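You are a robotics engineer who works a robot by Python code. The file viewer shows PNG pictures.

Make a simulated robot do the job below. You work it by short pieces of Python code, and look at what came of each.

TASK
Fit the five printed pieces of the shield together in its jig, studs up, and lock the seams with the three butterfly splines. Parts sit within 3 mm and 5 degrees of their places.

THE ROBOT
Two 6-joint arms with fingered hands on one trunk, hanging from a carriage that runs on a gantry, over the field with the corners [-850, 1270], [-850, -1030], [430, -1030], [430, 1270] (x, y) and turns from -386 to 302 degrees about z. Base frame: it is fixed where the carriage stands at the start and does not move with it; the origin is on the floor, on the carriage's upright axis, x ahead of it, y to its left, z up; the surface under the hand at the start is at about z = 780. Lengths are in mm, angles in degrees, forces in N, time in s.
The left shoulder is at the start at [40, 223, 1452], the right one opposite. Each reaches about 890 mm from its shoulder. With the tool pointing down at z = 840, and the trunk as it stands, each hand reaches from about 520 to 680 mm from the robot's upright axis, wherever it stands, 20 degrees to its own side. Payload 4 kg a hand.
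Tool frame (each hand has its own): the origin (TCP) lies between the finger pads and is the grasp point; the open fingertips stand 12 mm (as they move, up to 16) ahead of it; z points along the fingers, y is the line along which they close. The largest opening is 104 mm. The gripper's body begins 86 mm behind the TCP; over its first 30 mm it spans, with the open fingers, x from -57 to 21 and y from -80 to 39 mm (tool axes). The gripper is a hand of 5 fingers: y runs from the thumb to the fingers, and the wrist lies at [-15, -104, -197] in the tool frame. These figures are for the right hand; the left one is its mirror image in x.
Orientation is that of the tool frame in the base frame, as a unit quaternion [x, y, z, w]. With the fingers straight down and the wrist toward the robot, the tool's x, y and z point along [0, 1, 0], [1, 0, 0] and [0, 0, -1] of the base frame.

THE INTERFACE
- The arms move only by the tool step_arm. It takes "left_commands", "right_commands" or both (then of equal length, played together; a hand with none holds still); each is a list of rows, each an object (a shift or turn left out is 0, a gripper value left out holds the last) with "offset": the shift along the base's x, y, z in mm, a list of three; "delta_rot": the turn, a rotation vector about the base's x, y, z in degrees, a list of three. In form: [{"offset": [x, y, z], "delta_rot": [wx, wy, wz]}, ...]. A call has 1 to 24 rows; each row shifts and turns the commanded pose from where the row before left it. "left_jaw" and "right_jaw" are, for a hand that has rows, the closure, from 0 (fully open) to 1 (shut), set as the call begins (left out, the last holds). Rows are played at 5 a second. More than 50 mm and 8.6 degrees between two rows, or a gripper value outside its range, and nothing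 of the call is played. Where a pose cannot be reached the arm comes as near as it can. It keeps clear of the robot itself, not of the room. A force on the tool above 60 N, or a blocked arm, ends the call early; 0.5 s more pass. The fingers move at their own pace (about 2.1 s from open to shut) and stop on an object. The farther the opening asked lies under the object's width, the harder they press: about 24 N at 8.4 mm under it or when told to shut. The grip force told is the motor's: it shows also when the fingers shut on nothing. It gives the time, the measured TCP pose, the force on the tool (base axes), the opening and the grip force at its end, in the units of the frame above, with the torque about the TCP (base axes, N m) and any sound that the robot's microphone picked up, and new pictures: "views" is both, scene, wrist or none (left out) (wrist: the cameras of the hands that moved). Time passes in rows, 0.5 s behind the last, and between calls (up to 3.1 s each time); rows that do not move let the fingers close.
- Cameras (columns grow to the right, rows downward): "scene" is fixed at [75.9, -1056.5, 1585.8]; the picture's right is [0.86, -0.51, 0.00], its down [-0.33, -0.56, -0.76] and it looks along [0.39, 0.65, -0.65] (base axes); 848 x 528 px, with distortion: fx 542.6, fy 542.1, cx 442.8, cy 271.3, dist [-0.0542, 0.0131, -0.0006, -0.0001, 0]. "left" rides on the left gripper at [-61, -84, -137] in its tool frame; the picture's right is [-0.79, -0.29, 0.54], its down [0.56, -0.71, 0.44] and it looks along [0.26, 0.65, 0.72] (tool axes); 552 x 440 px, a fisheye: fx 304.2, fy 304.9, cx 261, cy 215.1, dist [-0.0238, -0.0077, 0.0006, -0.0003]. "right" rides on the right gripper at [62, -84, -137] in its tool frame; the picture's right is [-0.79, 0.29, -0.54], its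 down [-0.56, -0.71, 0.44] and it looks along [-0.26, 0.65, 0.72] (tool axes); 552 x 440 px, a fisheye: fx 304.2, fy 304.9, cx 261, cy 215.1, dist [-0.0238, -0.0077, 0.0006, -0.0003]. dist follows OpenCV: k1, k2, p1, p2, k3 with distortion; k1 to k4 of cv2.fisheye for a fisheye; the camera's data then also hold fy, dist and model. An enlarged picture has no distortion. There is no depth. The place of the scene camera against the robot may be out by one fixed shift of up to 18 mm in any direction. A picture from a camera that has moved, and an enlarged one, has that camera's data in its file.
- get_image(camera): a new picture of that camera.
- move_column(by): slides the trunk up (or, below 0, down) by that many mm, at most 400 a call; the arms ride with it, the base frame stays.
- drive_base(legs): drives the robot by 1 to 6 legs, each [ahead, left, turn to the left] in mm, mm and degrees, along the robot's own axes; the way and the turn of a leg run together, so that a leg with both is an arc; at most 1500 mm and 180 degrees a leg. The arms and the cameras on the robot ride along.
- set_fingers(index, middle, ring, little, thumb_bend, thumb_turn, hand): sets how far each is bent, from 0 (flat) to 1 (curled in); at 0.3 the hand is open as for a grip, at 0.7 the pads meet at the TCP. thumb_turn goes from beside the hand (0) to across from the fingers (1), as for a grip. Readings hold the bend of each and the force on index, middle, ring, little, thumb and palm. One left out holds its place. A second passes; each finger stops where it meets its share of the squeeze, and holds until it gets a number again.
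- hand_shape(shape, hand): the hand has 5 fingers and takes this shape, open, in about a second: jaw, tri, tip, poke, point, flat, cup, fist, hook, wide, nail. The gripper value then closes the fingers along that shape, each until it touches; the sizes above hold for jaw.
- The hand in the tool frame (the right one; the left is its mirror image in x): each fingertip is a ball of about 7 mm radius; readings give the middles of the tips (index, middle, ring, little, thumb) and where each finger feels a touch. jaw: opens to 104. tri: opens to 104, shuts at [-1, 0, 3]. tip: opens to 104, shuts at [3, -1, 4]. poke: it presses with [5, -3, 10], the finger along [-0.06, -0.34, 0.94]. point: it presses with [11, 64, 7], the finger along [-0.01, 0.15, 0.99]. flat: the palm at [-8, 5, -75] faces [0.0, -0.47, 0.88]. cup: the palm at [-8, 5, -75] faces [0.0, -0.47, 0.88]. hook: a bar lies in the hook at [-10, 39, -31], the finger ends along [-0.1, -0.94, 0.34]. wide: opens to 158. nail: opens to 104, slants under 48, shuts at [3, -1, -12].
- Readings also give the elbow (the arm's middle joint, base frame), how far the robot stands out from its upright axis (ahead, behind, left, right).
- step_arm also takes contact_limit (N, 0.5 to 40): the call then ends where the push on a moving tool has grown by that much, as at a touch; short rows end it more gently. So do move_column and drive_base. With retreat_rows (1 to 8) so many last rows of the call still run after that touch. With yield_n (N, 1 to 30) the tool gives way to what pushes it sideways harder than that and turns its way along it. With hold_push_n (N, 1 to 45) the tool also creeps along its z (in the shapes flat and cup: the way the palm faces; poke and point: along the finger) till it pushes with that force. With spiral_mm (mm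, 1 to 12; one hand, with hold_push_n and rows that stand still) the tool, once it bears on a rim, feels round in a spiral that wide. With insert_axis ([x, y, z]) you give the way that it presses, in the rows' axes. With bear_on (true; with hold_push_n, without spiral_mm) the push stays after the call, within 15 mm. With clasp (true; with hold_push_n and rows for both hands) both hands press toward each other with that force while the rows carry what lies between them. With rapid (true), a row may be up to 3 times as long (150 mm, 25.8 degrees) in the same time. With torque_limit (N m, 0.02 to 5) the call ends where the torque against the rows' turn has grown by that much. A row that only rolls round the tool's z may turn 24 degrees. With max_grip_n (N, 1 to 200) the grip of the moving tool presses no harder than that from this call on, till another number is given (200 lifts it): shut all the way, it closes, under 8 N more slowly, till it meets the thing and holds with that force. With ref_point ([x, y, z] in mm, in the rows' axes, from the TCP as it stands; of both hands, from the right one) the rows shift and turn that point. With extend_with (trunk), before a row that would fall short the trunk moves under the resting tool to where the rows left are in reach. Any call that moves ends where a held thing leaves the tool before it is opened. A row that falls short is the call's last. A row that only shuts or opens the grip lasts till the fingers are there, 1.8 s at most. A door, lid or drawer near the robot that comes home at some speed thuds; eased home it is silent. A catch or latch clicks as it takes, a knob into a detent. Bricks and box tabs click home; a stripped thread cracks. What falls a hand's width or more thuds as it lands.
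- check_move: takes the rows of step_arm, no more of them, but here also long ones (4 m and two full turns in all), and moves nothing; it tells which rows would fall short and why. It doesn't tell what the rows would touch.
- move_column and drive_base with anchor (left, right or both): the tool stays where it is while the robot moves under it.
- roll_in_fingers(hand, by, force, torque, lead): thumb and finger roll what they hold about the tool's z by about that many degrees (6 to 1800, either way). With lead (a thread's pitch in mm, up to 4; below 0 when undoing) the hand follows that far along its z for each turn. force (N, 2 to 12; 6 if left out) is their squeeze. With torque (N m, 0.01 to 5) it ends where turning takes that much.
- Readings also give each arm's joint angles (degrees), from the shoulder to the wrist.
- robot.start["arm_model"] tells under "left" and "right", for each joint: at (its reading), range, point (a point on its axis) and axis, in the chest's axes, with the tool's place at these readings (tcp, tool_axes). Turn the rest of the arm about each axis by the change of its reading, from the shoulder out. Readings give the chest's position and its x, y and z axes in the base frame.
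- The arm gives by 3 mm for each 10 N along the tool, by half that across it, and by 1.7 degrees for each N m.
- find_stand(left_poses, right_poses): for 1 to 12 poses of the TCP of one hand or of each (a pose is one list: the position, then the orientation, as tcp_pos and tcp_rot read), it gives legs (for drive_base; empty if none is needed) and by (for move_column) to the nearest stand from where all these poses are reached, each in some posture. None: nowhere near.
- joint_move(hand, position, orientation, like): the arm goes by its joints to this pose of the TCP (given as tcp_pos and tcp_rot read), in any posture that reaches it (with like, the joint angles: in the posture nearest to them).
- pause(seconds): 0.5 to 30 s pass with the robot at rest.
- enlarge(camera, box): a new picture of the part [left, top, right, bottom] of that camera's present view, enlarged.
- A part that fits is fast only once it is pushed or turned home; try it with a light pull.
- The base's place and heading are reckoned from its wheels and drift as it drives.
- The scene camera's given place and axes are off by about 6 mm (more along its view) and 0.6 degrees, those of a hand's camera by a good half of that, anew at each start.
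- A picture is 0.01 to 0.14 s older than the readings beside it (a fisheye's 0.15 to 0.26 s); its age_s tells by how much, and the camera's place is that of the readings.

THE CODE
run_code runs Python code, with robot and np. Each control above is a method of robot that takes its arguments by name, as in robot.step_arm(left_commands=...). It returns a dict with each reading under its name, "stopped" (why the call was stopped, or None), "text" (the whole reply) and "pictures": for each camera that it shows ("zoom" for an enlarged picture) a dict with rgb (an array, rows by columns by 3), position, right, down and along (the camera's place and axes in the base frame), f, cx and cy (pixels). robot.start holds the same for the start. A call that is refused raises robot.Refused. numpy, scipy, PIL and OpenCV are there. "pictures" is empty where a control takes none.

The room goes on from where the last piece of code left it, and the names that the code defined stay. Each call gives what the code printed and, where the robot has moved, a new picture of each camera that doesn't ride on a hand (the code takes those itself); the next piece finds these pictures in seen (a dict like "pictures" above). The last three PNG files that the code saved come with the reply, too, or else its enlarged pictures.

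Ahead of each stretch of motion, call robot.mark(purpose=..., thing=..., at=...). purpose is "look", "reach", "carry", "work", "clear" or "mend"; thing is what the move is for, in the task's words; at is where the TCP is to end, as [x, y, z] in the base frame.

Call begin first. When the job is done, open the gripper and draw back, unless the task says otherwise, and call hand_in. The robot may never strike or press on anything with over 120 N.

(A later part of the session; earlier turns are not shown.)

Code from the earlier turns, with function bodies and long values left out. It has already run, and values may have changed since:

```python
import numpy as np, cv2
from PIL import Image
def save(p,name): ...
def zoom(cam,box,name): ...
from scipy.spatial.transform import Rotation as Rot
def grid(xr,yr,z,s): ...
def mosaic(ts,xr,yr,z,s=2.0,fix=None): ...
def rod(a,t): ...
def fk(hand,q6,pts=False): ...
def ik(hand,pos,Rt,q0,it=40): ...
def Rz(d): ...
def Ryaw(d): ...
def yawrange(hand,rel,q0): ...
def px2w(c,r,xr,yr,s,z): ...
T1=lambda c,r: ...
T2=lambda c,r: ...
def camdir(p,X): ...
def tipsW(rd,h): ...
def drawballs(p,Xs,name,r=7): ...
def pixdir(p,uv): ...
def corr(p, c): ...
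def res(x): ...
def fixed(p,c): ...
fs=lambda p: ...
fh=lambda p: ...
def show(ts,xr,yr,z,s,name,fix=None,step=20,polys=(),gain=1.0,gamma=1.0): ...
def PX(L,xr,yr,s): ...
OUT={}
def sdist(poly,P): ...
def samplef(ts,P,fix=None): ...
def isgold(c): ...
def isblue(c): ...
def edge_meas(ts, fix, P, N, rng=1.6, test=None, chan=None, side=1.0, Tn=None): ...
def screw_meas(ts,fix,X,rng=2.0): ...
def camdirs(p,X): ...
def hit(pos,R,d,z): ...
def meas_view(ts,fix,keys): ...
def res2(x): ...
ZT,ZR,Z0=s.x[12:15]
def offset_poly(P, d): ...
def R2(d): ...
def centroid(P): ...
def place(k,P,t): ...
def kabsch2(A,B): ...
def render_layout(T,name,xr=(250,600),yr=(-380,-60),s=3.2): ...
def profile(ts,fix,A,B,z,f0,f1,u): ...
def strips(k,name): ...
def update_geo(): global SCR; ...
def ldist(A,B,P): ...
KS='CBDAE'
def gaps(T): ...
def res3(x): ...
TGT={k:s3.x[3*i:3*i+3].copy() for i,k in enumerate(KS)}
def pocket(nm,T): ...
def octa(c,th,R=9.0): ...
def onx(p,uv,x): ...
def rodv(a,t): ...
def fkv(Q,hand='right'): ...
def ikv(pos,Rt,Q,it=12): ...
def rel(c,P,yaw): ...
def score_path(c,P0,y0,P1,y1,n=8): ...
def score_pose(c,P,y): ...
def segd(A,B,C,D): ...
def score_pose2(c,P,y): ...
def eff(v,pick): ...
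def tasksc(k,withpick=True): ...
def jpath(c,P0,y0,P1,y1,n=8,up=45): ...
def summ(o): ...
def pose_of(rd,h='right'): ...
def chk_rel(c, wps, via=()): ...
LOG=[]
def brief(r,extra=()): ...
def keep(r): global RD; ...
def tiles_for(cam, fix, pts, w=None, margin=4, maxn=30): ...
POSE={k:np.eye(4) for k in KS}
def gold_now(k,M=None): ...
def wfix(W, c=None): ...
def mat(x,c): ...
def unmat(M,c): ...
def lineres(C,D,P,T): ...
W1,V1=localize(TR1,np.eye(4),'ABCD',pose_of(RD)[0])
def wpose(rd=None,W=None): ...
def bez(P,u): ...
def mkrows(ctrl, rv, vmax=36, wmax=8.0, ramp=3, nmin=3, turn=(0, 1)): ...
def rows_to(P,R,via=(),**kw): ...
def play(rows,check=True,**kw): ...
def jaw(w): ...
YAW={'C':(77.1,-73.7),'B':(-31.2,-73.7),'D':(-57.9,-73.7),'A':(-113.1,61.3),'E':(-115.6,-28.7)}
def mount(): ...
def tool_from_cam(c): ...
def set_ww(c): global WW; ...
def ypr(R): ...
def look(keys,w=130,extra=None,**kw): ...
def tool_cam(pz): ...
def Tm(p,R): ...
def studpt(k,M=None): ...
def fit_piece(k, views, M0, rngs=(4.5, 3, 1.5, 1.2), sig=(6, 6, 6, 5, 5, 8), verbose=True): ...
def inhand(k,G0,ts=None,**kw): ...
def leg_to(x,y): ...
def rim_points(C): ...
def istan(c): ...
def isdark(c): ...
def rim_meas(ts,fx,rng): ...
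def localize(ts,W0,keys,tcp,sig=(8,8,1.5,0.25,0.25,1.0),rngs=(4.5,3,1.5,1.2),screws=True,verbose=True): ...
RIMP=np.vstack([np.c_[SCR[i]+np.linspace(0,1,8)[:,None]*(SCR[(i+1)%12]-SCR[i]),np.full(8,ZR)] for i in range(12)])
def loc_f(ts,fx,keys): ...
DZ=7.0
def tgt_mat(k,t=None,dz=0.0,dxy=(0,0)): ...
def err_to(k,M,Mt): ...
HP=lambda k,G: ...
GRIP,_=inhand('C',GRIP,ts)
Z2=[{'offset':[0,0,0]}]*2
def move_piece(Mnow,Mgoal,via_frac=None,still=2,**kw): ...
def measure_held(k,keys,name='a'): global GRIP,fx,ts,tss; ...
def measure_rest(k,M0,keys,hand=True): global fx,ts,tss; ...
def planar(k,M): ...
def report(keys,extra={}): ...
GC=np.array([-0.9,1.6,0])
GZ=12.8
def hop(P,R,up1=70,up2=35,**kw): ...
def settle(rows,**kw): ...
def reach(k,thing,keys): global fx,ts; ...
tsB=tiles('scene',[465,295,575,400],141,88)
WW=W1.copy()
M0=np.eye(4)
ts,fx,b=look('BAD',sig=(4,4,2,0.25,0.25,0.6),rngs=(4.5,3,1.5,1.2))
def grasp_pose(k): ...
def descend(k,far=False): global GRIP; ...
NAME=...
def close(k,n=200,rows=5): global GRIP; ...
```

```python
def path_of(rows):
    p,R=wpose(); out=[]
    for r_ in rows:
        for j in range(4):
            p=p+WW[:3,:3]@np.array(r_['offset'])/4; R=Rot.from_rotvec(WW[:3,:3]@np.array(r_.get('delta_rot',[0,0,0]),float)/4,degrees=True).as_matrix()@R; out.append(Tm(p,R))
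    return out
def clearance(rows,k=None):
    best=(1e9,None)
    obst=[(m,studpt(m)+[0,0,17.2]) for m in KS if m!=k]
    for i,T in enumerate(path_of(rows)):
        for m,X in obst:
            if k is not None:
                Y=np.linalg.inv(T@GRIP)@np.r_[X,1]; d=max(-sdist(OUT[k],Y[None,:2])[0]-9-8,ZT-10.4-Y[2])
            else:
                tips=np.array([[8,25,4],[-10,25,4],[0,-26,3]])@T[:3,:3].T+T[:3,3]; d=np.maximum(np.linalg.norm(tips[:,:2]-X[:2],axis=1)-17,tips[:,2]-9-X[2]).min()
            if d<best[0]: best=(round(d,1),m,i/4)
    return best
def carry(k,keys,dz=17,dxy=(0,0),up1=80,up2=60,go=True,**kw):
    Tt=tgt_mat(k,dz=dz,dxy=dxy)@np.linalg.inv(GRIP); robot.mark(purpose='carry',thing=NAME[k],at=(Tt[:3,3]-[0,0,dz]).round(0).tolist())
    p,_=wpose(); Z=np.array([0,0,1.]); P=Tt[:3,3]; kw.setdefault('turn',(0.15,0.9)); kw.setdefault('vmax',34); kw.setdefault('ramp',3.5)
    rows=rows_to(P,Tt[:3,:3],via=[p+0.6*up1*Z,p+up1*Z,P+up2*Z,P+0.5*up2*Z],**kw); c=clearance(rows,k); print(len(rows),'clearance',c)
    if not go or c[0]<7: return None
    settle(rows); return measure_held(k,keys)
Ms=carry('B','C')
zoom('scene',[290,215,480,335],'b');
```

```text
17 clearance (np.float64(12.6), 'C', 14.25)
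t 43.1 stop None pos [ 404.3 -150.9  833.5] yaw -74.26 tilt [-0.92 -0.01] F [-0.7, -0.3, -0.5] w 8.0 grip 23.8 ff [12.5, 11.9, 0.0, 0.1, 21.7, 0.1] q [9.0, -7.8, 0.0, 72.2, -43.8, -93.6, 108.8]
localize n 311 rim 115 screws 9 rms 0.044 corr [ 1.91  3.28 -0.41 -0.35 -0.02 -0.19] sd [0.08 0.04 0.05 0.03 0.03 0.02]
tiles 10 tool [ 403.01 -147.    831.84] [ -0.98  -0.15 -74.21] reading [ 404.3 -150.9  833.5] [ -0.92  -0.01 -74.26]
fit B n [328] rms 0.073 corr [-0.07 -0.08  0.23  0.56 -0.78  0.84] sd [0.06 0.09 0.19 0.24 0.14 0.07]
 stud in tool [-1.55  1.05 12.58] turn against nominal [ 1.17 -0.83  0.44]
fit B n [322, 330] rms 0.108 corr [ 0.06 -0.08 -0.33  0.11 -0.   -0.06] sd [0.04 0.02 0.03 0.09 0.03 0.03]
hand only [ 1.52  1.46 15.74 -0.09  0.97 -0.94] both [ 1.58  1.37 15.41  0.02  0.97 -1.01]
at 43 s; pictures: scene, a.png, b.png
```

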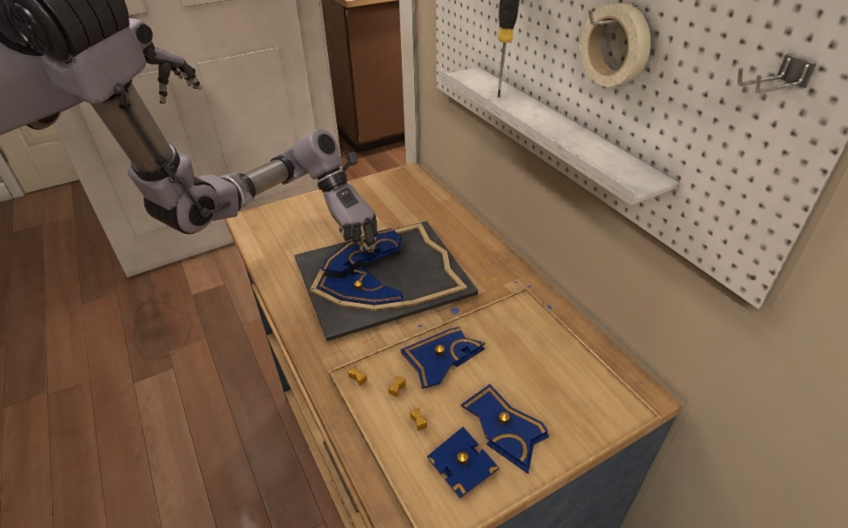

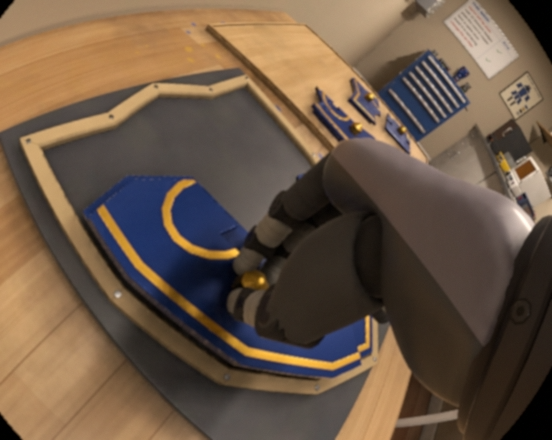

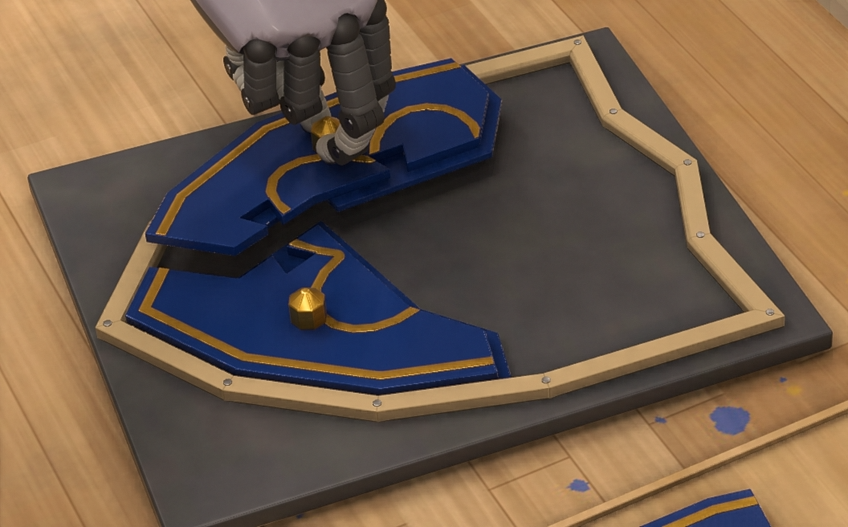

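```python
r=play(move_piece(Ms,tgt_mat('B',dz=8.0,dxy=(0.2,0.0)),via_frac=0.2),contact_limit=4)
Ms=measure_held('B','C'); report('C',{'B':planar('B',Ms)})
```

```text
t 44.5 stop None pos [ 400.8 -150.5  824.9] yaw -73.33 tilt [-1.02 -0.96] F [0.3, -0.9, -0.4] w 8.0 grip 24.3 ff [12.3, 12.7, 0.1, 0.0, 22.2, 0.0] q [8.2, -7.9, 0.0, 71.5, -44.6, -91.5, 109.5]
localize n 313 rim 118 screws 8 rms 0.044 corr [ 0.29 -1.1   1.38  0.04  0.22 -0.1 ] sd [0.07 0.04 0.05 0.03 0.02 0.02]
tiles 10 tool [ 401.38 -147.95  824.26] [ -1.1   -1.   -73.34] reading [ 400.8 -150.5  824.9] [ -1.02  -0.96 -73.33]
fit B n [328] rms 0.087 corr [-0.13  0.02 -0.03  0.03 -0.05 -0.71] sd [0.06 0.09 0.2  0.24 0.14 0.07]
 stud in tool [-1.68  1.07 12.55] turn against nominal [ 1.2  -0.89 -0.27]
fit B n [321, 328] rms 0.104 corr [ 0.05 -0.   -0.14  0.15 -0.1  -0.  ] sd [0.04 0.02 0.03 0.09 0.03 0.03]
hand only [-0.01  0.4   8.18 -0.21  0.2   0.65] both [ 0.04  0.4   8.04 -0.06  0.09  0.65]
rim {('C', 0): [0.6, 0.4], ('C', 1): [0.4, 0.3], ('C', 2): [0.5, 0.5], ('C', 3): [0.9, 0.8], ('B', 13): [1.6, 0.8], ('B', 14): [1.2, 0.2], ('B', 15): [0.6, -0.3], ('B', 16): [-0.3, -0.6]}
seam {('C', 4, 'B'): [1.1, 1.2], ('C', 5, 'B'): [0.5, 0.9], ('C', 9, 'B'): [1.3, 1.2]}
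at 45 s; pictures: scene, a.png
```

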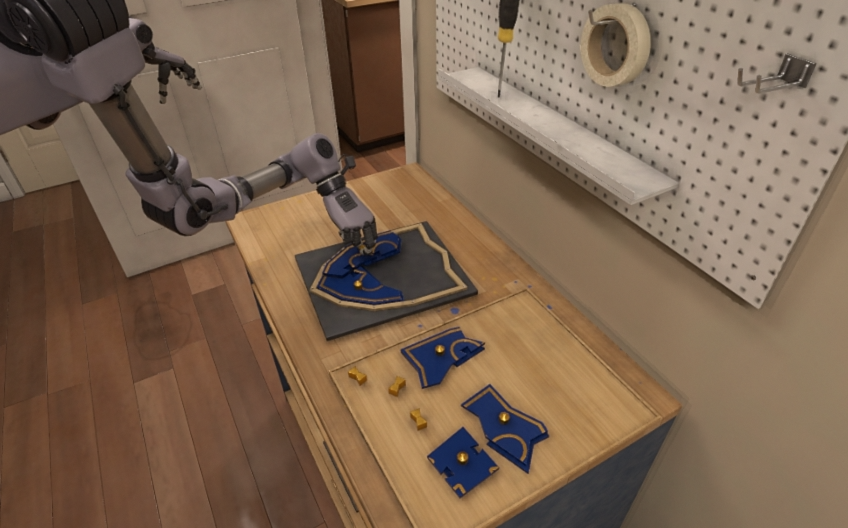

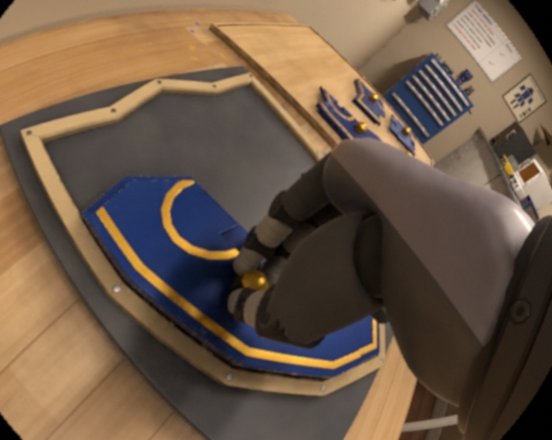

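```python
def seat(k,Ms,dxy=(0,0),yawgain=0.7,lim=3,t=None,over=2.0):
    e=err_to(k,Ms,tgt_mat(k,t)); tt=(TGT[k] if t is None else t).copy(); tt[2]+=e[5]*(1-yawgain)
    rows=move_piece(Ms,tgt_mat(k,tt,dz=e[2]-1.5,dxy=dxy),still=0,vmax=0.8,wmax=0.2)
    n=int(np.ceil((e[2]-1.5+over)/1.0)); rows+=[{'offset':[0,0,-(e[2]-1.5+over)/n]}]*n
    r=play(rows+Z2,contact_limit=lim)
    if r['stopped']: r=keep(robot.pause(seconds=0.5)); brief(r)
    return r
r=seat('B',Ms,dxy=(0.1,0.05))
Ms=measure_held('B','C'); report('C',{'B':planar('B',Ms)}); zoom('scene',[300,215,441,303],'b');
```

```text
t 47.1 stop stopped in row 11 (right hand): the force on the tool changed by as much as was asked; the commanded pose now lies on the row's line, as far along as the tool got pos [ 402.3 -151.7  820.9] yaw -73.33 tilt [-0.76 -1.15] F [0.6, 0.3, 0.9] w 7.9 grip 23.6 ff [12.0, 13.9, 0.0, 0.0, 23.4, 0.0] q [8.0, -7.7, 0.0, 71.0, -44.2, -90.7, 110.1]
t 47.6 stop None pos [ 402.3 -151.7  820.9] yaw -73.33 tilt [-0.76 -1.15] F [0.3, -0.7, 0.6] w 7.9 grip 24.3 ff [12.1, 13.8, 0.0, 0.0, 23.3, 0.1] q [8.0, -7.7, 0.0, 71.0, -44.2, -90.7, 110.1]
localize n 346 rim 123 screws 10 rms 0.047 corr [-1.3   0.35 -0.09  0.04  0.07  0.02] sd [0.06 0.04 0.05 0.02 0.02 0.02]
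tiles 10 tool [ 401.28 -149.11  819.6 ] [ -0.7   -1.2  -73.35] reading [ 402.3 -151.7  820.9] [ -0.76  -1.15 -73.33]
fit B n [329] rms 0.086 corr [-0.41 -0.15 -0.24 -0.67 -2.01 -0.14] sd [0.06 0.08 0.19 0.26 0.15 0.07]
 stud in tool [-2.08  0.92 12.31] turn against nominal [ 0.53 -2.9  -0.38]
fit B n [319, 329] rms 0.105 corr [ 0.03 -0.04 -0.19  0.09 -0.04 -0.02] sd [0.04 0.02 0.03 0.09 0.03 0.03]
hand only [-0.51 -0.64  3.74 -1.02  1.74  0.74] both [-0.48 -0.67  3.55 -0.93  1.7   0.72]
rim {('C', 0): [0.6, 0.4], ('C', 1): [0.4, 0.3], ('C', 2): [0.5, 0.5], ('C', 3): [0.9, 0.8], ('B', 13): [2.0, 1.2], ('B', 14): [1.9, 0.9], ('B', 15): [1.6, 0.6], ('B', 16): [0.8, 0.4]}
seam {('C', 4, 'B'): [-0.2, -0.0], ('C', 5, 'B'): [-0.4, -0.0], ('C', 9, 'B'): [0.4, 0.3]}
at 48 s; pictures: scene, a.png, b.png
```

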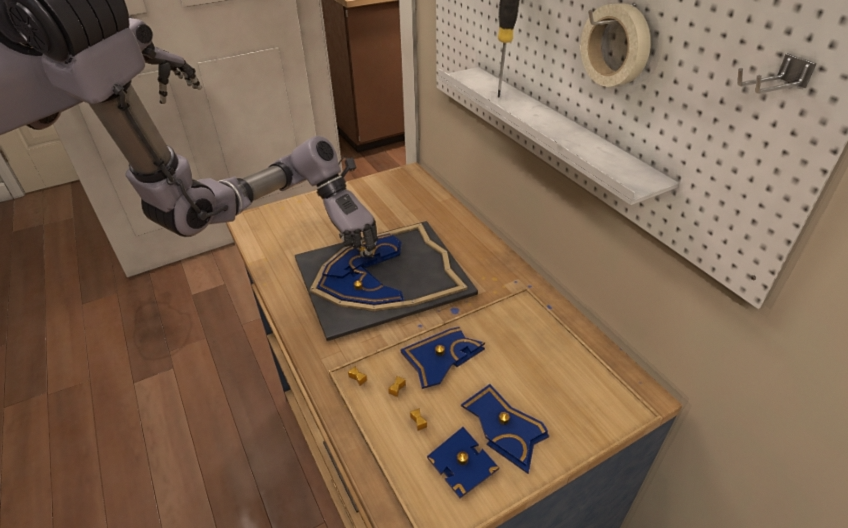

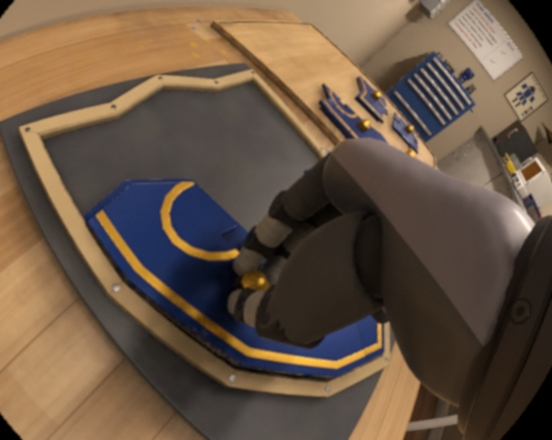

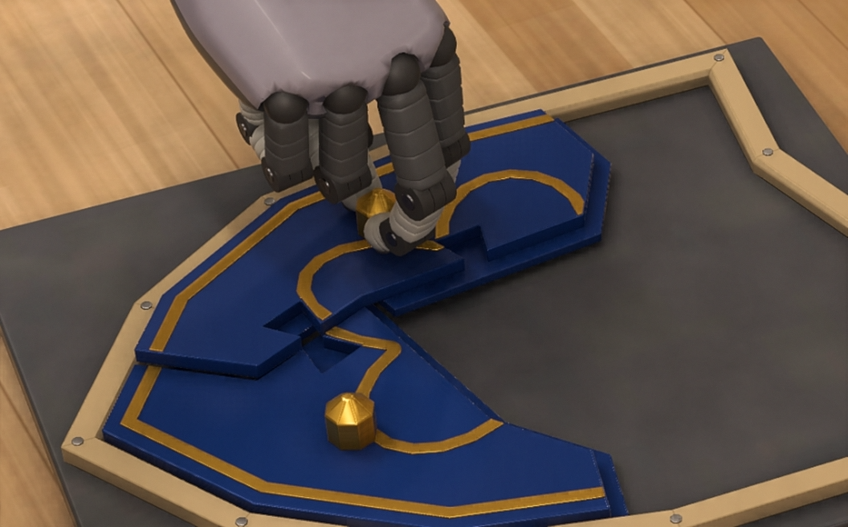

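```python
robot.mark(purpose='carry',thing=NAME['B'],at=[402,-150,817])
r=play([{'offset':[0.25,0.35,0.25],'delta_rot':[0,0,-0.25]}]*3+Z2,check=False,contact_limit=5)
Ms=measure_held('B','C'); report('C',{'B':planar('B',Ms)})
```

```text
t 48.8 stop None pos [ 401.2 -151.1  821. ] yaw -74.38 tilt [-0.77 -1.15] F [-0.9, -0.2, -1.1] w 7.9 grip 23.8 ff [12.3, 13.4, 0.0, 0.0, 23.0, 0.1] q [8.5, -7.7, 0.0, 70.5, -44.0, -91.3, 111.0]
localize n 332 rim 117 screws 10 rms 0.046 corr [-0.58  1.    0.46 -0.11  0.08  0.08] sd [0.07 0.04 0.05 0.02 0.03 0.02]
tiles 11 tool [ 401.47 -148.23  819.83] [ -0.74  -1.14 -74.33] reading [ 401.2 -151.1  821. ] [ -0.77  -1.15 -74.38]
fit B n [326] rms 0.102 corr [ 0.22  0.07  0.2   0.26  1.48 -0.03] sd [0.06 0.09 0.2  0.26 0.15 0.07]
 stud in tool [-1.86  0.99 12.52] turn against nominal [ 0.79 -1.42 -0.42]
fit B n [318, 328] rms 0.112 corr [ 0.06 -0.01 -0.15  0.17 -0.06 -0.02] sd [0.04 0.02 0.03 0.09 0.03 0.03]
hand only [-0.12  0.25  3.76 -0.37  0.44 -0.19] both [-0.06  0.25  3.61 -0.2   0.38 -0.2 ]
rim {('C', 0): [0.6, 0.4], ('C', 1): [0.4, 0.3], ('C', 2): [0.5, 0.5], ('C', 3): [0.9, 0.8], ('B', 13): [0.4, 0.1], ('B', 14): [0.1, 0.2], ('B', 15): [0.4, 0.7], ('B', 16): [0.6, 0.8]}
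seam {('C', 4, 'B'): [1.9, 1.3], ('C', 5, 'B'): [1.7, 1.7], ('C', 9, 'B'): [2.0, 1.6]}
at 49 s; pictures: scene, a.png
```

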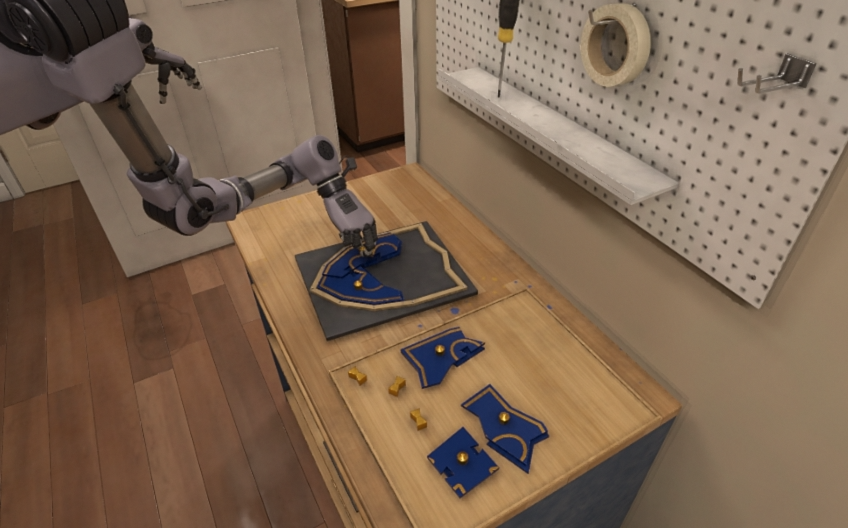

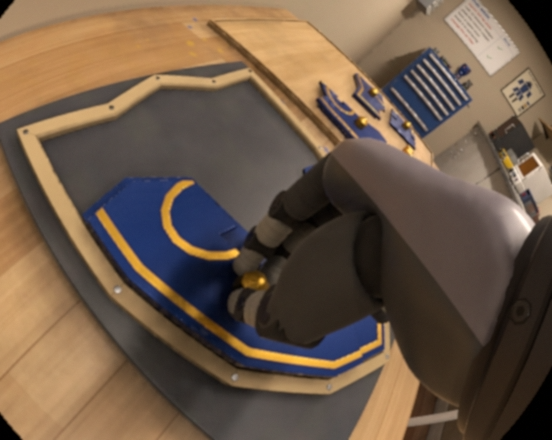

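```python
r=play([{'offset':[0,0,-0.75]}]*6+Z2,check=False,contact_limit=4)
if r['stopped']: r=keep(robot.pause(seconds=0.5)); brief(r)
Ms=measure_held('B','C'); report('C',{'B':planar('B',Ms)})
```

```text
t 50.6 stop None pos [ 402.6 -152.   816.2] yaw -74.38 tilt [-0.77 -1.15] F [0.5, -0.2, -0.3] w 7.9 grip 24.1 ff [12.2, 13.6, 0.0, 0.0, 23.2, 0.1] q [8.7, -7.6, 0.0, 69.6, -43.8, -90.7, 111.5]
localize n 329 rim 111 screws 10 rms 0.049 corr [-0.21  1.5   0.39  0.01 -0.04 -0.08] sd [0.06 0.04 0.05 0.02 0.02 0.02]
tiles 10 tool [ 402.4  -148.64  816.1 ] [ -0.72  -1.18 -74.36] reading [ 402.6 -152.   816.2] [ -0.77  -1.15 -74.38]
fit B n [329] rms 0.073 corr [ 0.07 -0.11 -0.19  0.29  0.47  0.01] sd [0.06 0.09 0.2  0.25 0.14 0.07]
 stud in tool [-1.79  0.88 12.32] turn against nominal [ 1.07 -0.94 -0.42]
fit B n [319, 329] rms 0.103 corr [ 0.05 -0.07 -0.29  0.02 -0.07 -0.04] sd [0.04 0.02 0.03 0.09 0.03 0.02]
hand only [ 0.86 -0.03  0.23  0.06  0.02 -0.21] both [ 0.91 -0.1  -0.06  0.08 -0.06 -0.25]
rim {('C', 0): [0.6, 0.4], ('C', 1): [0.4, 0.3], ('C', 2): [0.5, 0.5], ('C', 3): [0.9, 0.8], ('B', 13): [1.3, 1.0], ('B', 14): [0.8, 1.0], ('B', 15): [0.8, 1.2], ('B', 16): [0.9, 1.1]}
seam {('C', 4, 'B'): [2.3, 1.7], ('C', 5, 'B'): [1.1, 1.1], ('C', 9, 'B'): [1.4, 0.9]}
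at 51 s; pictures: scene, a.png
```

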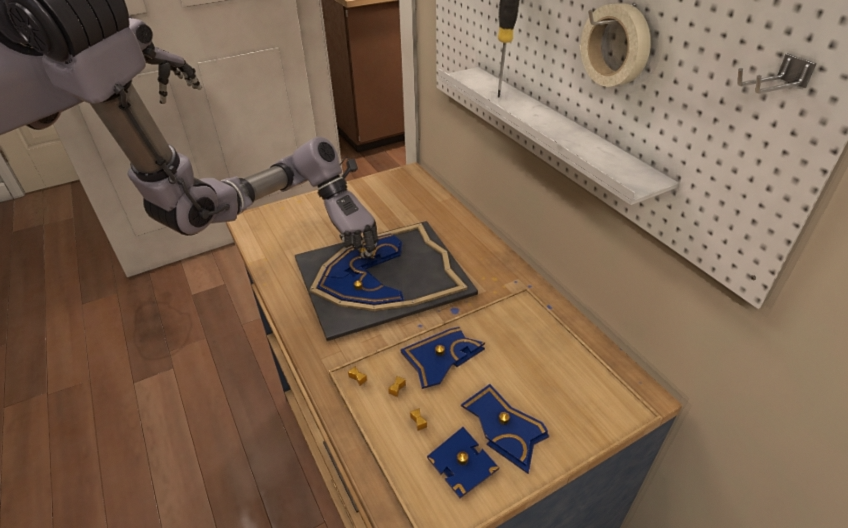

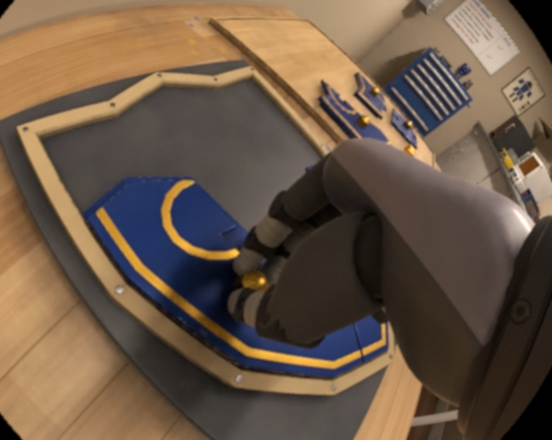

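```python
ROWLOG=[]
def play(rows,check=True,**kw):
    assert len(rows)<=24,len(rows)
    if check:
        c=robot.check_move(right_commands=rows)['text']
        if not c.startswith('every row'): print(c); raise RuntimeError('not in reach')
    r=keep(robot.step_arm(right_commands=rows,**kw)); ROWLOG.append((len(LOG)-1,rows,kw)); brief(r); return r
robot.mark(purpose='work',thing=NAME['B'],at=[401,-151,816])
r=play([{'offset':[-0.47,0.17,0.0],'delta_rot':[0,0,0.08]}]*3+Z2,check=False,contact_limit=5)
t_,_=tiles_for('scene',fs,gold_now('B',Ms)[0]); M=fit_piece('B',[(t_,fs)],tgt_mat('B'),sig=(4,4,0.02,0.02,0.02,4)); report('C',{'B':planar('B',M)})
```

```text
t 51.8 stop None pos [ 401.2 -149.9  817.6] yaw -74.38 tilt [-0.65 -1.13] F [1.1, -0.8, -1.2] w 7.9 grip 23.6 ff [11.6, 14.4, 0.0, 0.0, 22.7, 0.0] q [8.5, -7.8, 0.0, 69.7, -44.0, -90.8, 111.6]
fit B n [318] rms 0.136 corr [-0.63  0.2   0.    0.   -0.    0.13] sd [0.05 0.05 0.02 0.02 0.02 0.04]
rim {('C', 0): [0.6, 0.4], ('C', 1): [0.4, 0.3], ('C', 2): [0.5, 0.5], ('C', 3): [0.9, 0.8], ('B', 13): [0.5, -0.0], ('B', 14): [0.3, 0.0], ('B', 15): [0.5, 0.3], ('B', 16): [0.4, 0.4]}
seam {('C', 4, 'B'): [1.1, 0.7], ('C', 5, 'B'): [1.3, 1.5], ('C', 9, 'B'): [1.9, 1.6]}
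at 52 s; pictures: scene, 358_zoom.png
```

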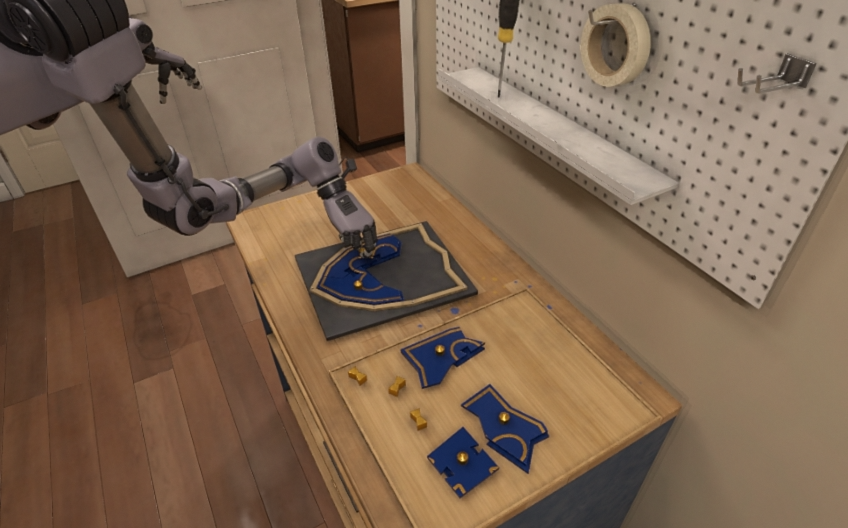

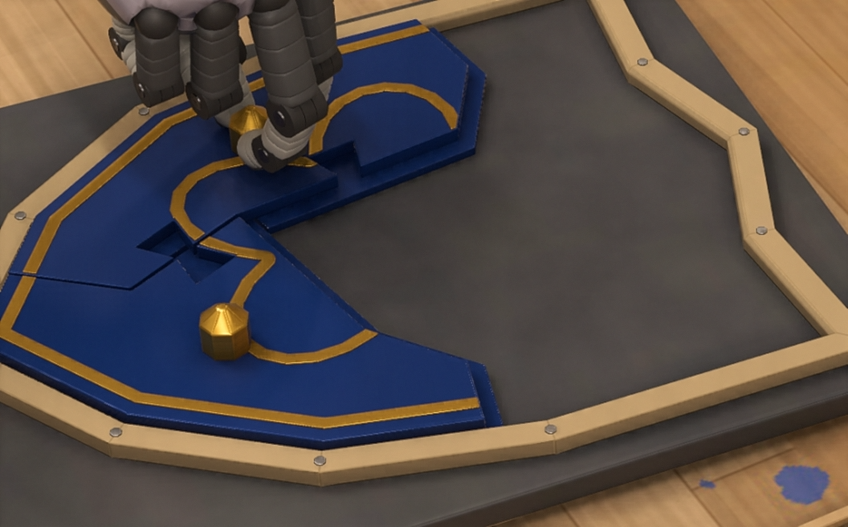

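```python
def release(k):
    p,_=wpose(); robot.mark(purpose='clear',thing=NAME.get(k,k),at=(p+[0,0,25]).round(0).tolist())
    return play([{'offset':[0,0,0]}]*2+[{'offset':[0,0,0.35]}]*2+[{'offset':[0,0,0]}],check=False,right_jaw=jaw(36))
def rest_scene(k,M0):
    t_,_=tiles_for('scene',fs,gold_now(k,M0)[0]); return fit_piece(k,[(t_,fs)],M0,sig=(4,4,0.02,0.02,0.02,4))
r=release('B')
def reach(k,keys):
    global ts,fx
    POSE[k]=rest_scene(k,POSE[k])
    P,R=grasp_pose(k); robot.mark(purpose='reach',thing=NAME[k],at=P.round(0).tolist())
    rows=hop(P+[0,0,30],R); c=clearance(rows); print(len(rows),c); assert c[0]>4
    r=settle(rows,right_jaw=jaw(36))
    ts,fx,b=look(keys,sig=(4,4,2,0.25,0.25,0.6),rngs=(4.5,3,1.5,1.2)); save(b,'a.png'); print('to go',P-wpose()[0],ypr(R)-ypr(wpose()[1]))
print(r['right_grip_width'])
reach('D','DAE')
for k in 'CB': POSE[k]=rest_scene(k,tgt_mat(k))
report('CB',{k:TGT[k] for k in 'DAE'}); zoom('scene',[290,215,480,335],'b');
```

```text
t 54.3 stop None pos [ 400.7 -150.   817.8] yaw -74.38 tilt [-0.75 -1.26] F [0.8, 0.4, 0.7] w 35.4 grip 0.0 ff [0.1, 0.1, 0.0, 0.0, 0.1, 0.0] q [8.4, -7.8, 0.0, 69.9, -44.0, -90.8, 111.4]
35.4
fit D n [329] rms 0.021 corr [-0.02 -0.03  0.    0.06 -0.   -0.03] sd [0.02 0.03 0.02 0.05 0.02 0.03]
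18 (np.float64(12.2), 'D', 17.75)
t 58.5 stop None pos [ 424.  -669.2  838.1] yaw -57.70 tilt [-0.11 -0.03] F [1.0, 0.2, -0.7] w 35.7 grip 0.1 ff [0.0, 0.0, 0.0, 0.0, 0.0, 0.0] q [-34.4, 55.3, 0.0, 68.5, 16.7, -41.5, 104.4]
localize n 352 rim 0 screws 0 rms 0.074 corr [-0.5  -3.61 -0.43  0.11  0.14 -0.01] sd [0.05 0.05 0.09 0.04 0.06 0.01]
tiles 6 tool [ 422.71 -668.18  837.22] [ -0.04   0.11 -57.66] reading [ 424.  -669.2  838.1] [ -0.11  -0.03 -57.7 ]
to go [  0.78   3.99 -28.28] [ 0.04 -0.11 -0.27]
fit C n [74] rms 0.031 corr [ 0.04 -0.3   0.    0.    0.    0.07] sd [0.15 0.1  0.02 0.02 0.02 0.24]
fit B n [356] rms 0.170 corr [ 0.22 -1.94  0.    0.   -0.   -1.15] sd [0.05 0.04 0.02 0.02 0.02 0.05]
rim {('C', 0): [0.7, 0.5], ('C', 1): [0.5, 0.3], ('C', 2): [0.6, 0.6], ('C', 3): [1.1, 0.9], ('B', 13): [0.6, 0.8], ('B', 14): [1.0, 2.2], ('B', 15): [2.2, 3.8], ('B', 16): [3.5, 4.3], ('A', 0): [0.6, 0.7], ('A', 1): [0.7, 0.7], ('A', 11): [0.7, 0.5], ('A', 12): [0.7, 0.7], ('D', 8): [0.7, 0.9], ('D', 0): [0.7, 0.7], ('D', 1): [0.7, 0.7], ('D', 2): [0.8, 0.8]}
seam {('C', 4, 'B'): [1.5, 0.1], ('C', 5, 'B'): [1.0, 0.7], ('C', 9, 'B'): [0.8, 0.0], ('C', 10, 'E'): [1.4, 1.1], ('C', 11, 'A'): [1.4, 1.2], ('C', 12, 'A'): [0.8, 0.9], ('B', 0, 'D'): [0.4, 1.1], ('B', 1, 'D'): [-1.4, -0.6], ('D', 3, 'A'): [1.1, 1.2], ('D', 4, 'A'): [0.7, 0.9], ('D', 5, 'E'): [1.1, 1.4], ('B', 2, 'E'): [-2.3, -1.4], ('B', 6, 'E'): [-1.0, -0.3], ('A', 8, 'E'): [0.9, 1.1], ('A', 4, 'E'): [1.3, 1.4]}
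at 59 s; pictures: scene, a.png, b.png
```

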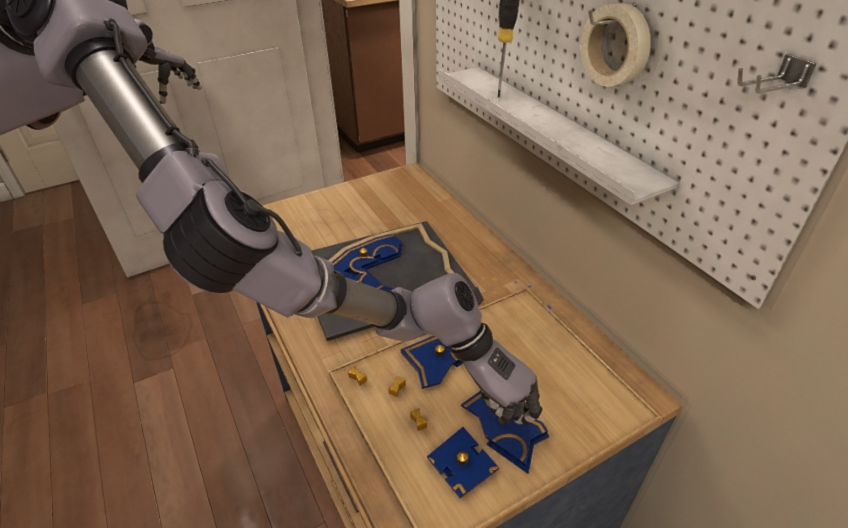

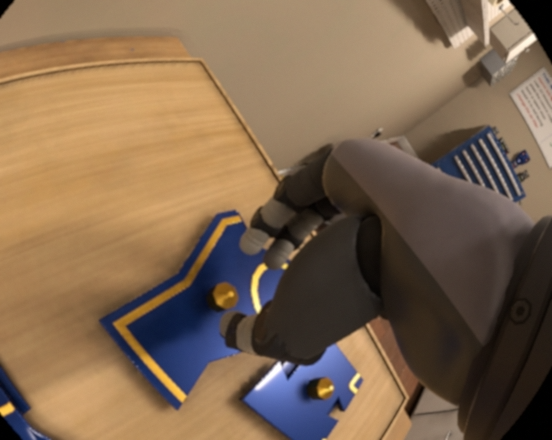

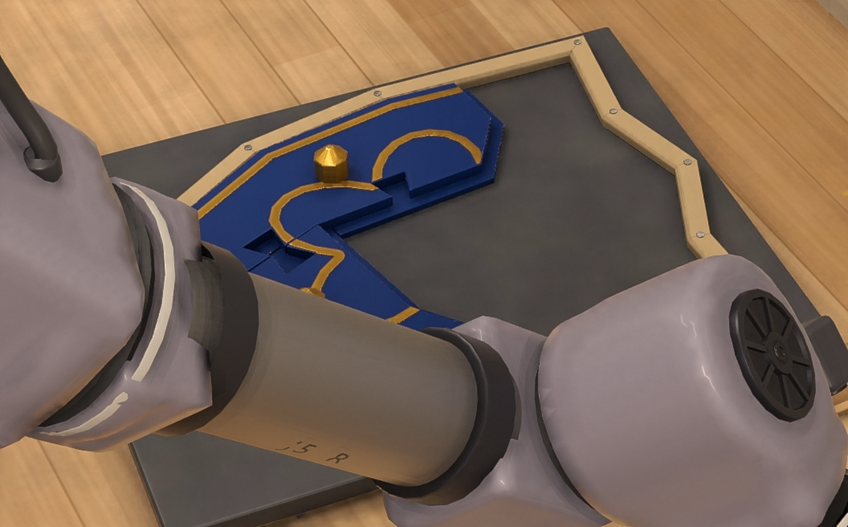

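```python
tB,_=tiles_for('scene',fs,gold_now('B')[0])
M=fit_piece('B',[(tB,fs)],POSE['B'],rngs=(2,1.5,1.2),sig=(4,4,4,3,3,4)); print(err_to('B',M,tgt_mat('B')))
M=fit_piece('B',[(tB,fs)],POSE['B'],rngs=(2,1.5,1.2),sig=(4,4,0.02,3,3,4)); print(err_to('B',M,tgt_mat('B')))
p,n,t=gold_now('B'); o=edge_meas(tB,fs,p,n,rng=1.2,Tn=t)
def outl(k,M=None):
    M=POSE[k] if M is None else M; return (np.c_[OUT[k],np.full(len(OUT[k]),ZT-0.55),np.ones(len(OUT[k]))]@M.T)[:,:3]
im=show(tB,(270,510),(-240,-80),ZT+DZ-0.4,5,None,fs,gamma=0.7,polys=[(outl('B'),(0,255,0)),(outl('C'),(0,255,0))])
for a,b_,c in zip(p,n,o):
    if not np.isnan(c):
        u=np.array([(-80-a[1])*5,(510-a[0])*5]); v=u-np.array([b_[1],b_[0]])*c*50; cv2.line(im,tuple(u.astype(int)),tuple(v.astype(int)),(255,0,0),1)
Image.fromarray(im).save('a.png')
```

```text
fit B n [356] rms 0.158 corr [-0.31 -0.95  0.85  0.03  0.07  0.06] sd [0.57 1.43 1.18 0.11 0.12 0.18]
[-0.09 -2.89  0.85  0.03  0.07 -1.09]
fit B n [356] rms 0.157 corr [ 0.1   0.08  0.    0.08  0.   -0.05] sd [0.05 0.05 0.02 0.09 0.07 0.1 ]
[ 0.32 -1.86  0.    0.09  0.   -1.2 ]
at 59 s; pictures: a.png
```

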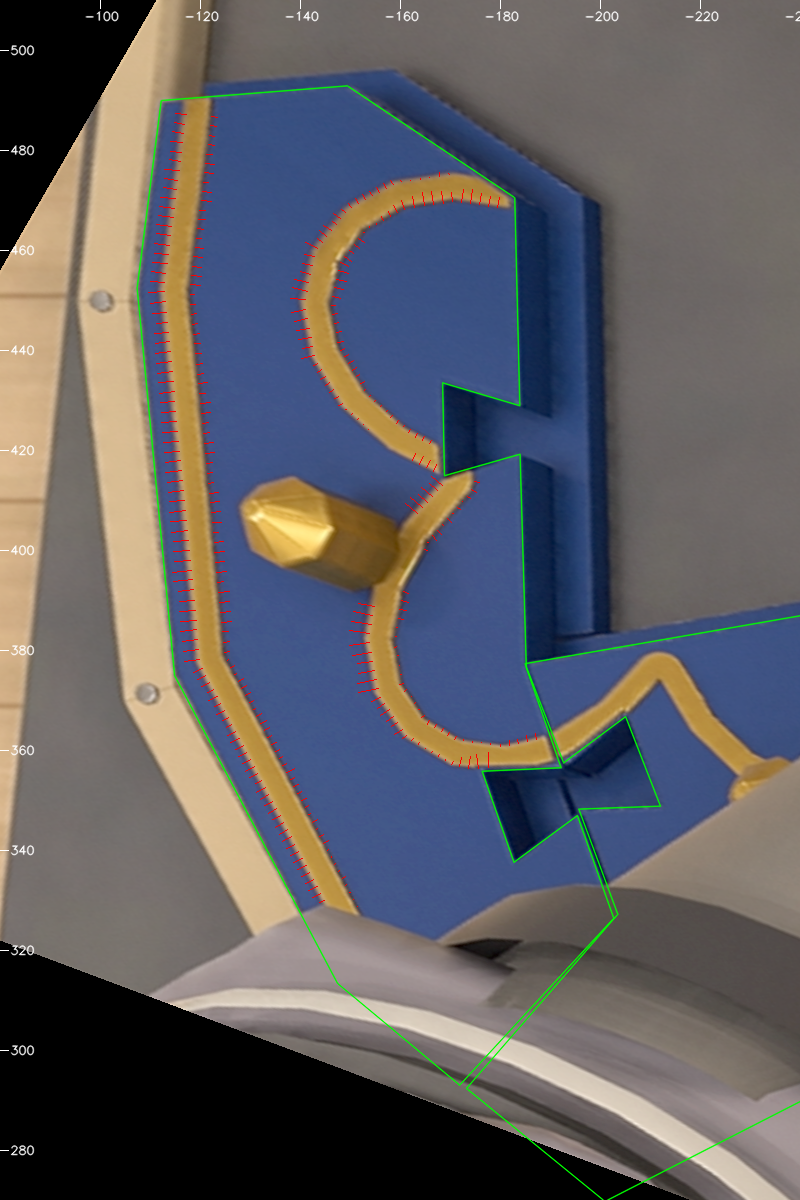

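```python
robot.mark(purpose='mend',thing=NAME['B'],at=[400,-144,818])
last=ROWLOG[-1][1]; back=-np.sum([r_['offset'] for r_ in last],0)
Rback=np.eye(3)
for r_ in last: Rback=Rot.from_rotvec(r_.get('delta_rot',[0,0,0]),degrees=True).as_matrix()@Rback
out=np.array([np.cos(np.radians(105)),np.sin(np.radians(105)),0])
p,R=wpose(); P=p+WW[:3,:3]@back+3.0*out; Rn=Ryaw(-74.3); Z=np.array([0,0,1.]); print(P,studpt('B'))
rows=rows_to(P+[0,0,0.3],Rn,via=[p+45*Z,P+75*Z,P+50*Z,P+25*Z],turn=(0.1,0.8),vmax=38,ramp=4); print(len(rows),clearance(rows))
for T in path_of(rows)[-22::2]: print((T[:3,3]-P).round(1),end=' ')
```

```text
[ 398.7  -147.73  816.27] [ 400.53 -152.04  803.54]
19 (np.float64(4.7), 'B', 18.75)
[  4.2 -91.9  53.2] [  3.4 -73.6  50.9] [  2.5 -55.3  48. ] [  1.8 -38.5  43.9] [  1.1 -23.2  38.7] [  0.6 -11.9  31.7] [ 0.2 -4.7 23.1] [ 0.  -0.9 15.3] [ 0.  -0.3  8.4] [ 0.  -0.   3.8] [ 0.  -0.   1.5]
at 59 s; pictures: none, as the robot has not moved
```

```python
r=settle(rows)
ts,fx,b=look('BC',extra=RIMP,sig=(4,4,2,0.25,0.25,0.6),rngs=(4.5,3,1.5,1.2)); save(b,'a.png')
p,R=wpose(); print('stud in tool',R.T@(studpt('B')-p))
for k in 'CB': POSE[k]=rest_scene(k,POSE[k]); print(err_to(k,POSE[k],tgt_mat(k)))
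```

```text
t 62.9 stop None pos [ 401.  -147.9  817. ] yaw -74.13 tilt [-0.2  -0.26] F [-0.6, -0.5, 0.4] w 35.7 grip 0.2 ff [0.0, 0.0, 0.0, 0.1, 0.1, 0.1] q [8.9, -7.8, 0.0, 69.8, -43.2, -91.4, 110.7]
localize n 581 rim 126 screws 10 rms 0.059 corr [ 1.35  3.12 -0.67 -0.   -0.12 -0.07] sd [0.05 0.02 0.04 0.02 0.02 0.02]
tiles 11 tool [ 399.93 -145.64  817.12] [ -0.29  -0.23 -74.17] reading [ 401.  -147.9  817. ] [ -0.2   -0.26 -74.13]
stud in tool [-1.21  6.25 13.62]
fit C n [363] rms 0.041 corr [ 0.   -0.06 -0.    0.01 -0.   -0.01] sd [0.04 0.04 0.02 0.02 0.02 0.05]
[ 0.04 -0.36 -0.    0.01 -0.    0.06]
fit B n [293] rms 0.138 corr [ 0.14  0.11  0.    0.   -0.   -0.08] sd [0.06 0.05 0.02 0.02 0.02 0.05]
[ 0.36 -1.84  0.    0.01 -0.   -1.24]
at 63 s; pictures: scene, a.png
```

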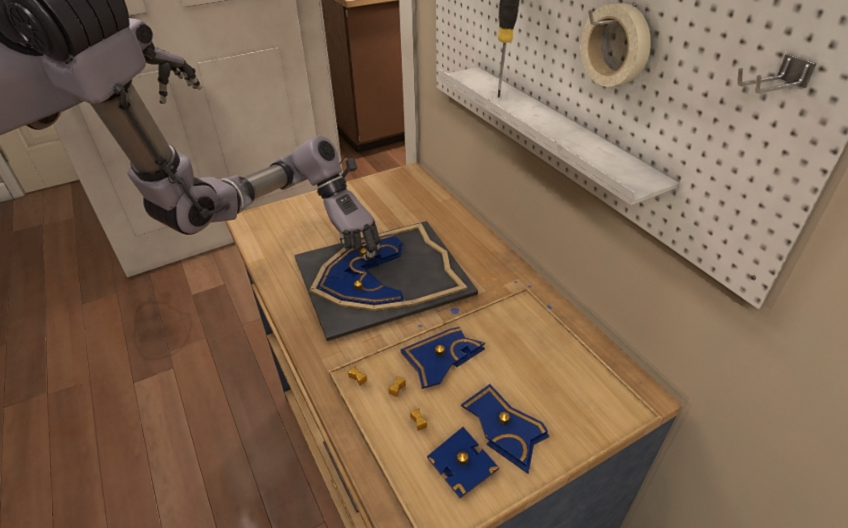

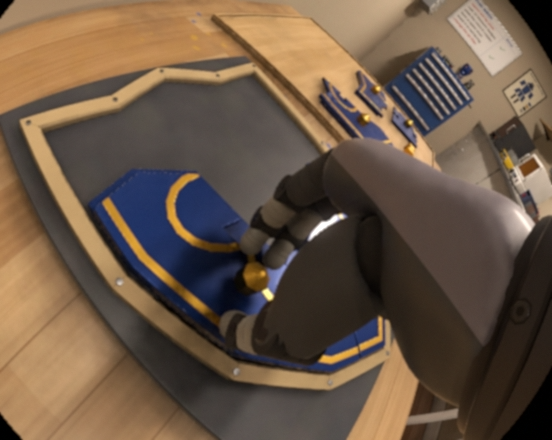

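```python
robot.mark(purpose='mend',thing=NAME['B'],at=[398,-138,817])
d=-wpose()[1][:,1]; d[2]=0; d=(d@WW[:3,:3])
r=play([{'offset':(d*s_).tolist()} for s_ in (1.5,2,1.5,1.2,1,0.8,0.8,0.7)]+Z2,check=False,contact_limit=3)
POSE['B']=rest_scene('B',tgt_mat('B',dxy=(0,-0.5))); print(err_to('B',POSE['B'],tgt_mat('B'))); report('CB')
```

```text
t 65.1 stop None pos [ 398.  -139.3  818.2] yaw -74.13 tilt [-0.2  -0.26] F [0.1, -0.5, 0.7] w 36.0 grip 0.0 ff [0.4, 0.7, 0.0, 0.0, 0.1, 0.1] q [9.3, -8.9, 0.0, 69.1, -44.1, -91.4, 111.2]
fit B n [319] rms 0.121 corr [ 0.12  0.93  0.    0.   -0.   -0.13] sd [0.05 0.04 0.02 0.02 0.02 0.04]
[ 0.12  0.43  0.    0.   -0.   -0.13]
rim {('C', 0): [0.6, 0.4], ('C', 1): [0.5, 0.3], ('C', 2): [0.6, 0.6], ('C', 3): [1.1, 1.0], ('B', 13): [0.5, 0.2], ('B', 14): [0.2, 0.2], ('B', 15): [0.2, 0.4], ('B', 16): [0.3, 0.5]}
seam {('C', 4, 'B'): [2.0, 1.5], ('C', 5, 'B'): [1.8, 1.9], ('C', 9, 'B'): [2.2, 1.8]}
at 65 s; pictures: scene, 401_zoom.png
```

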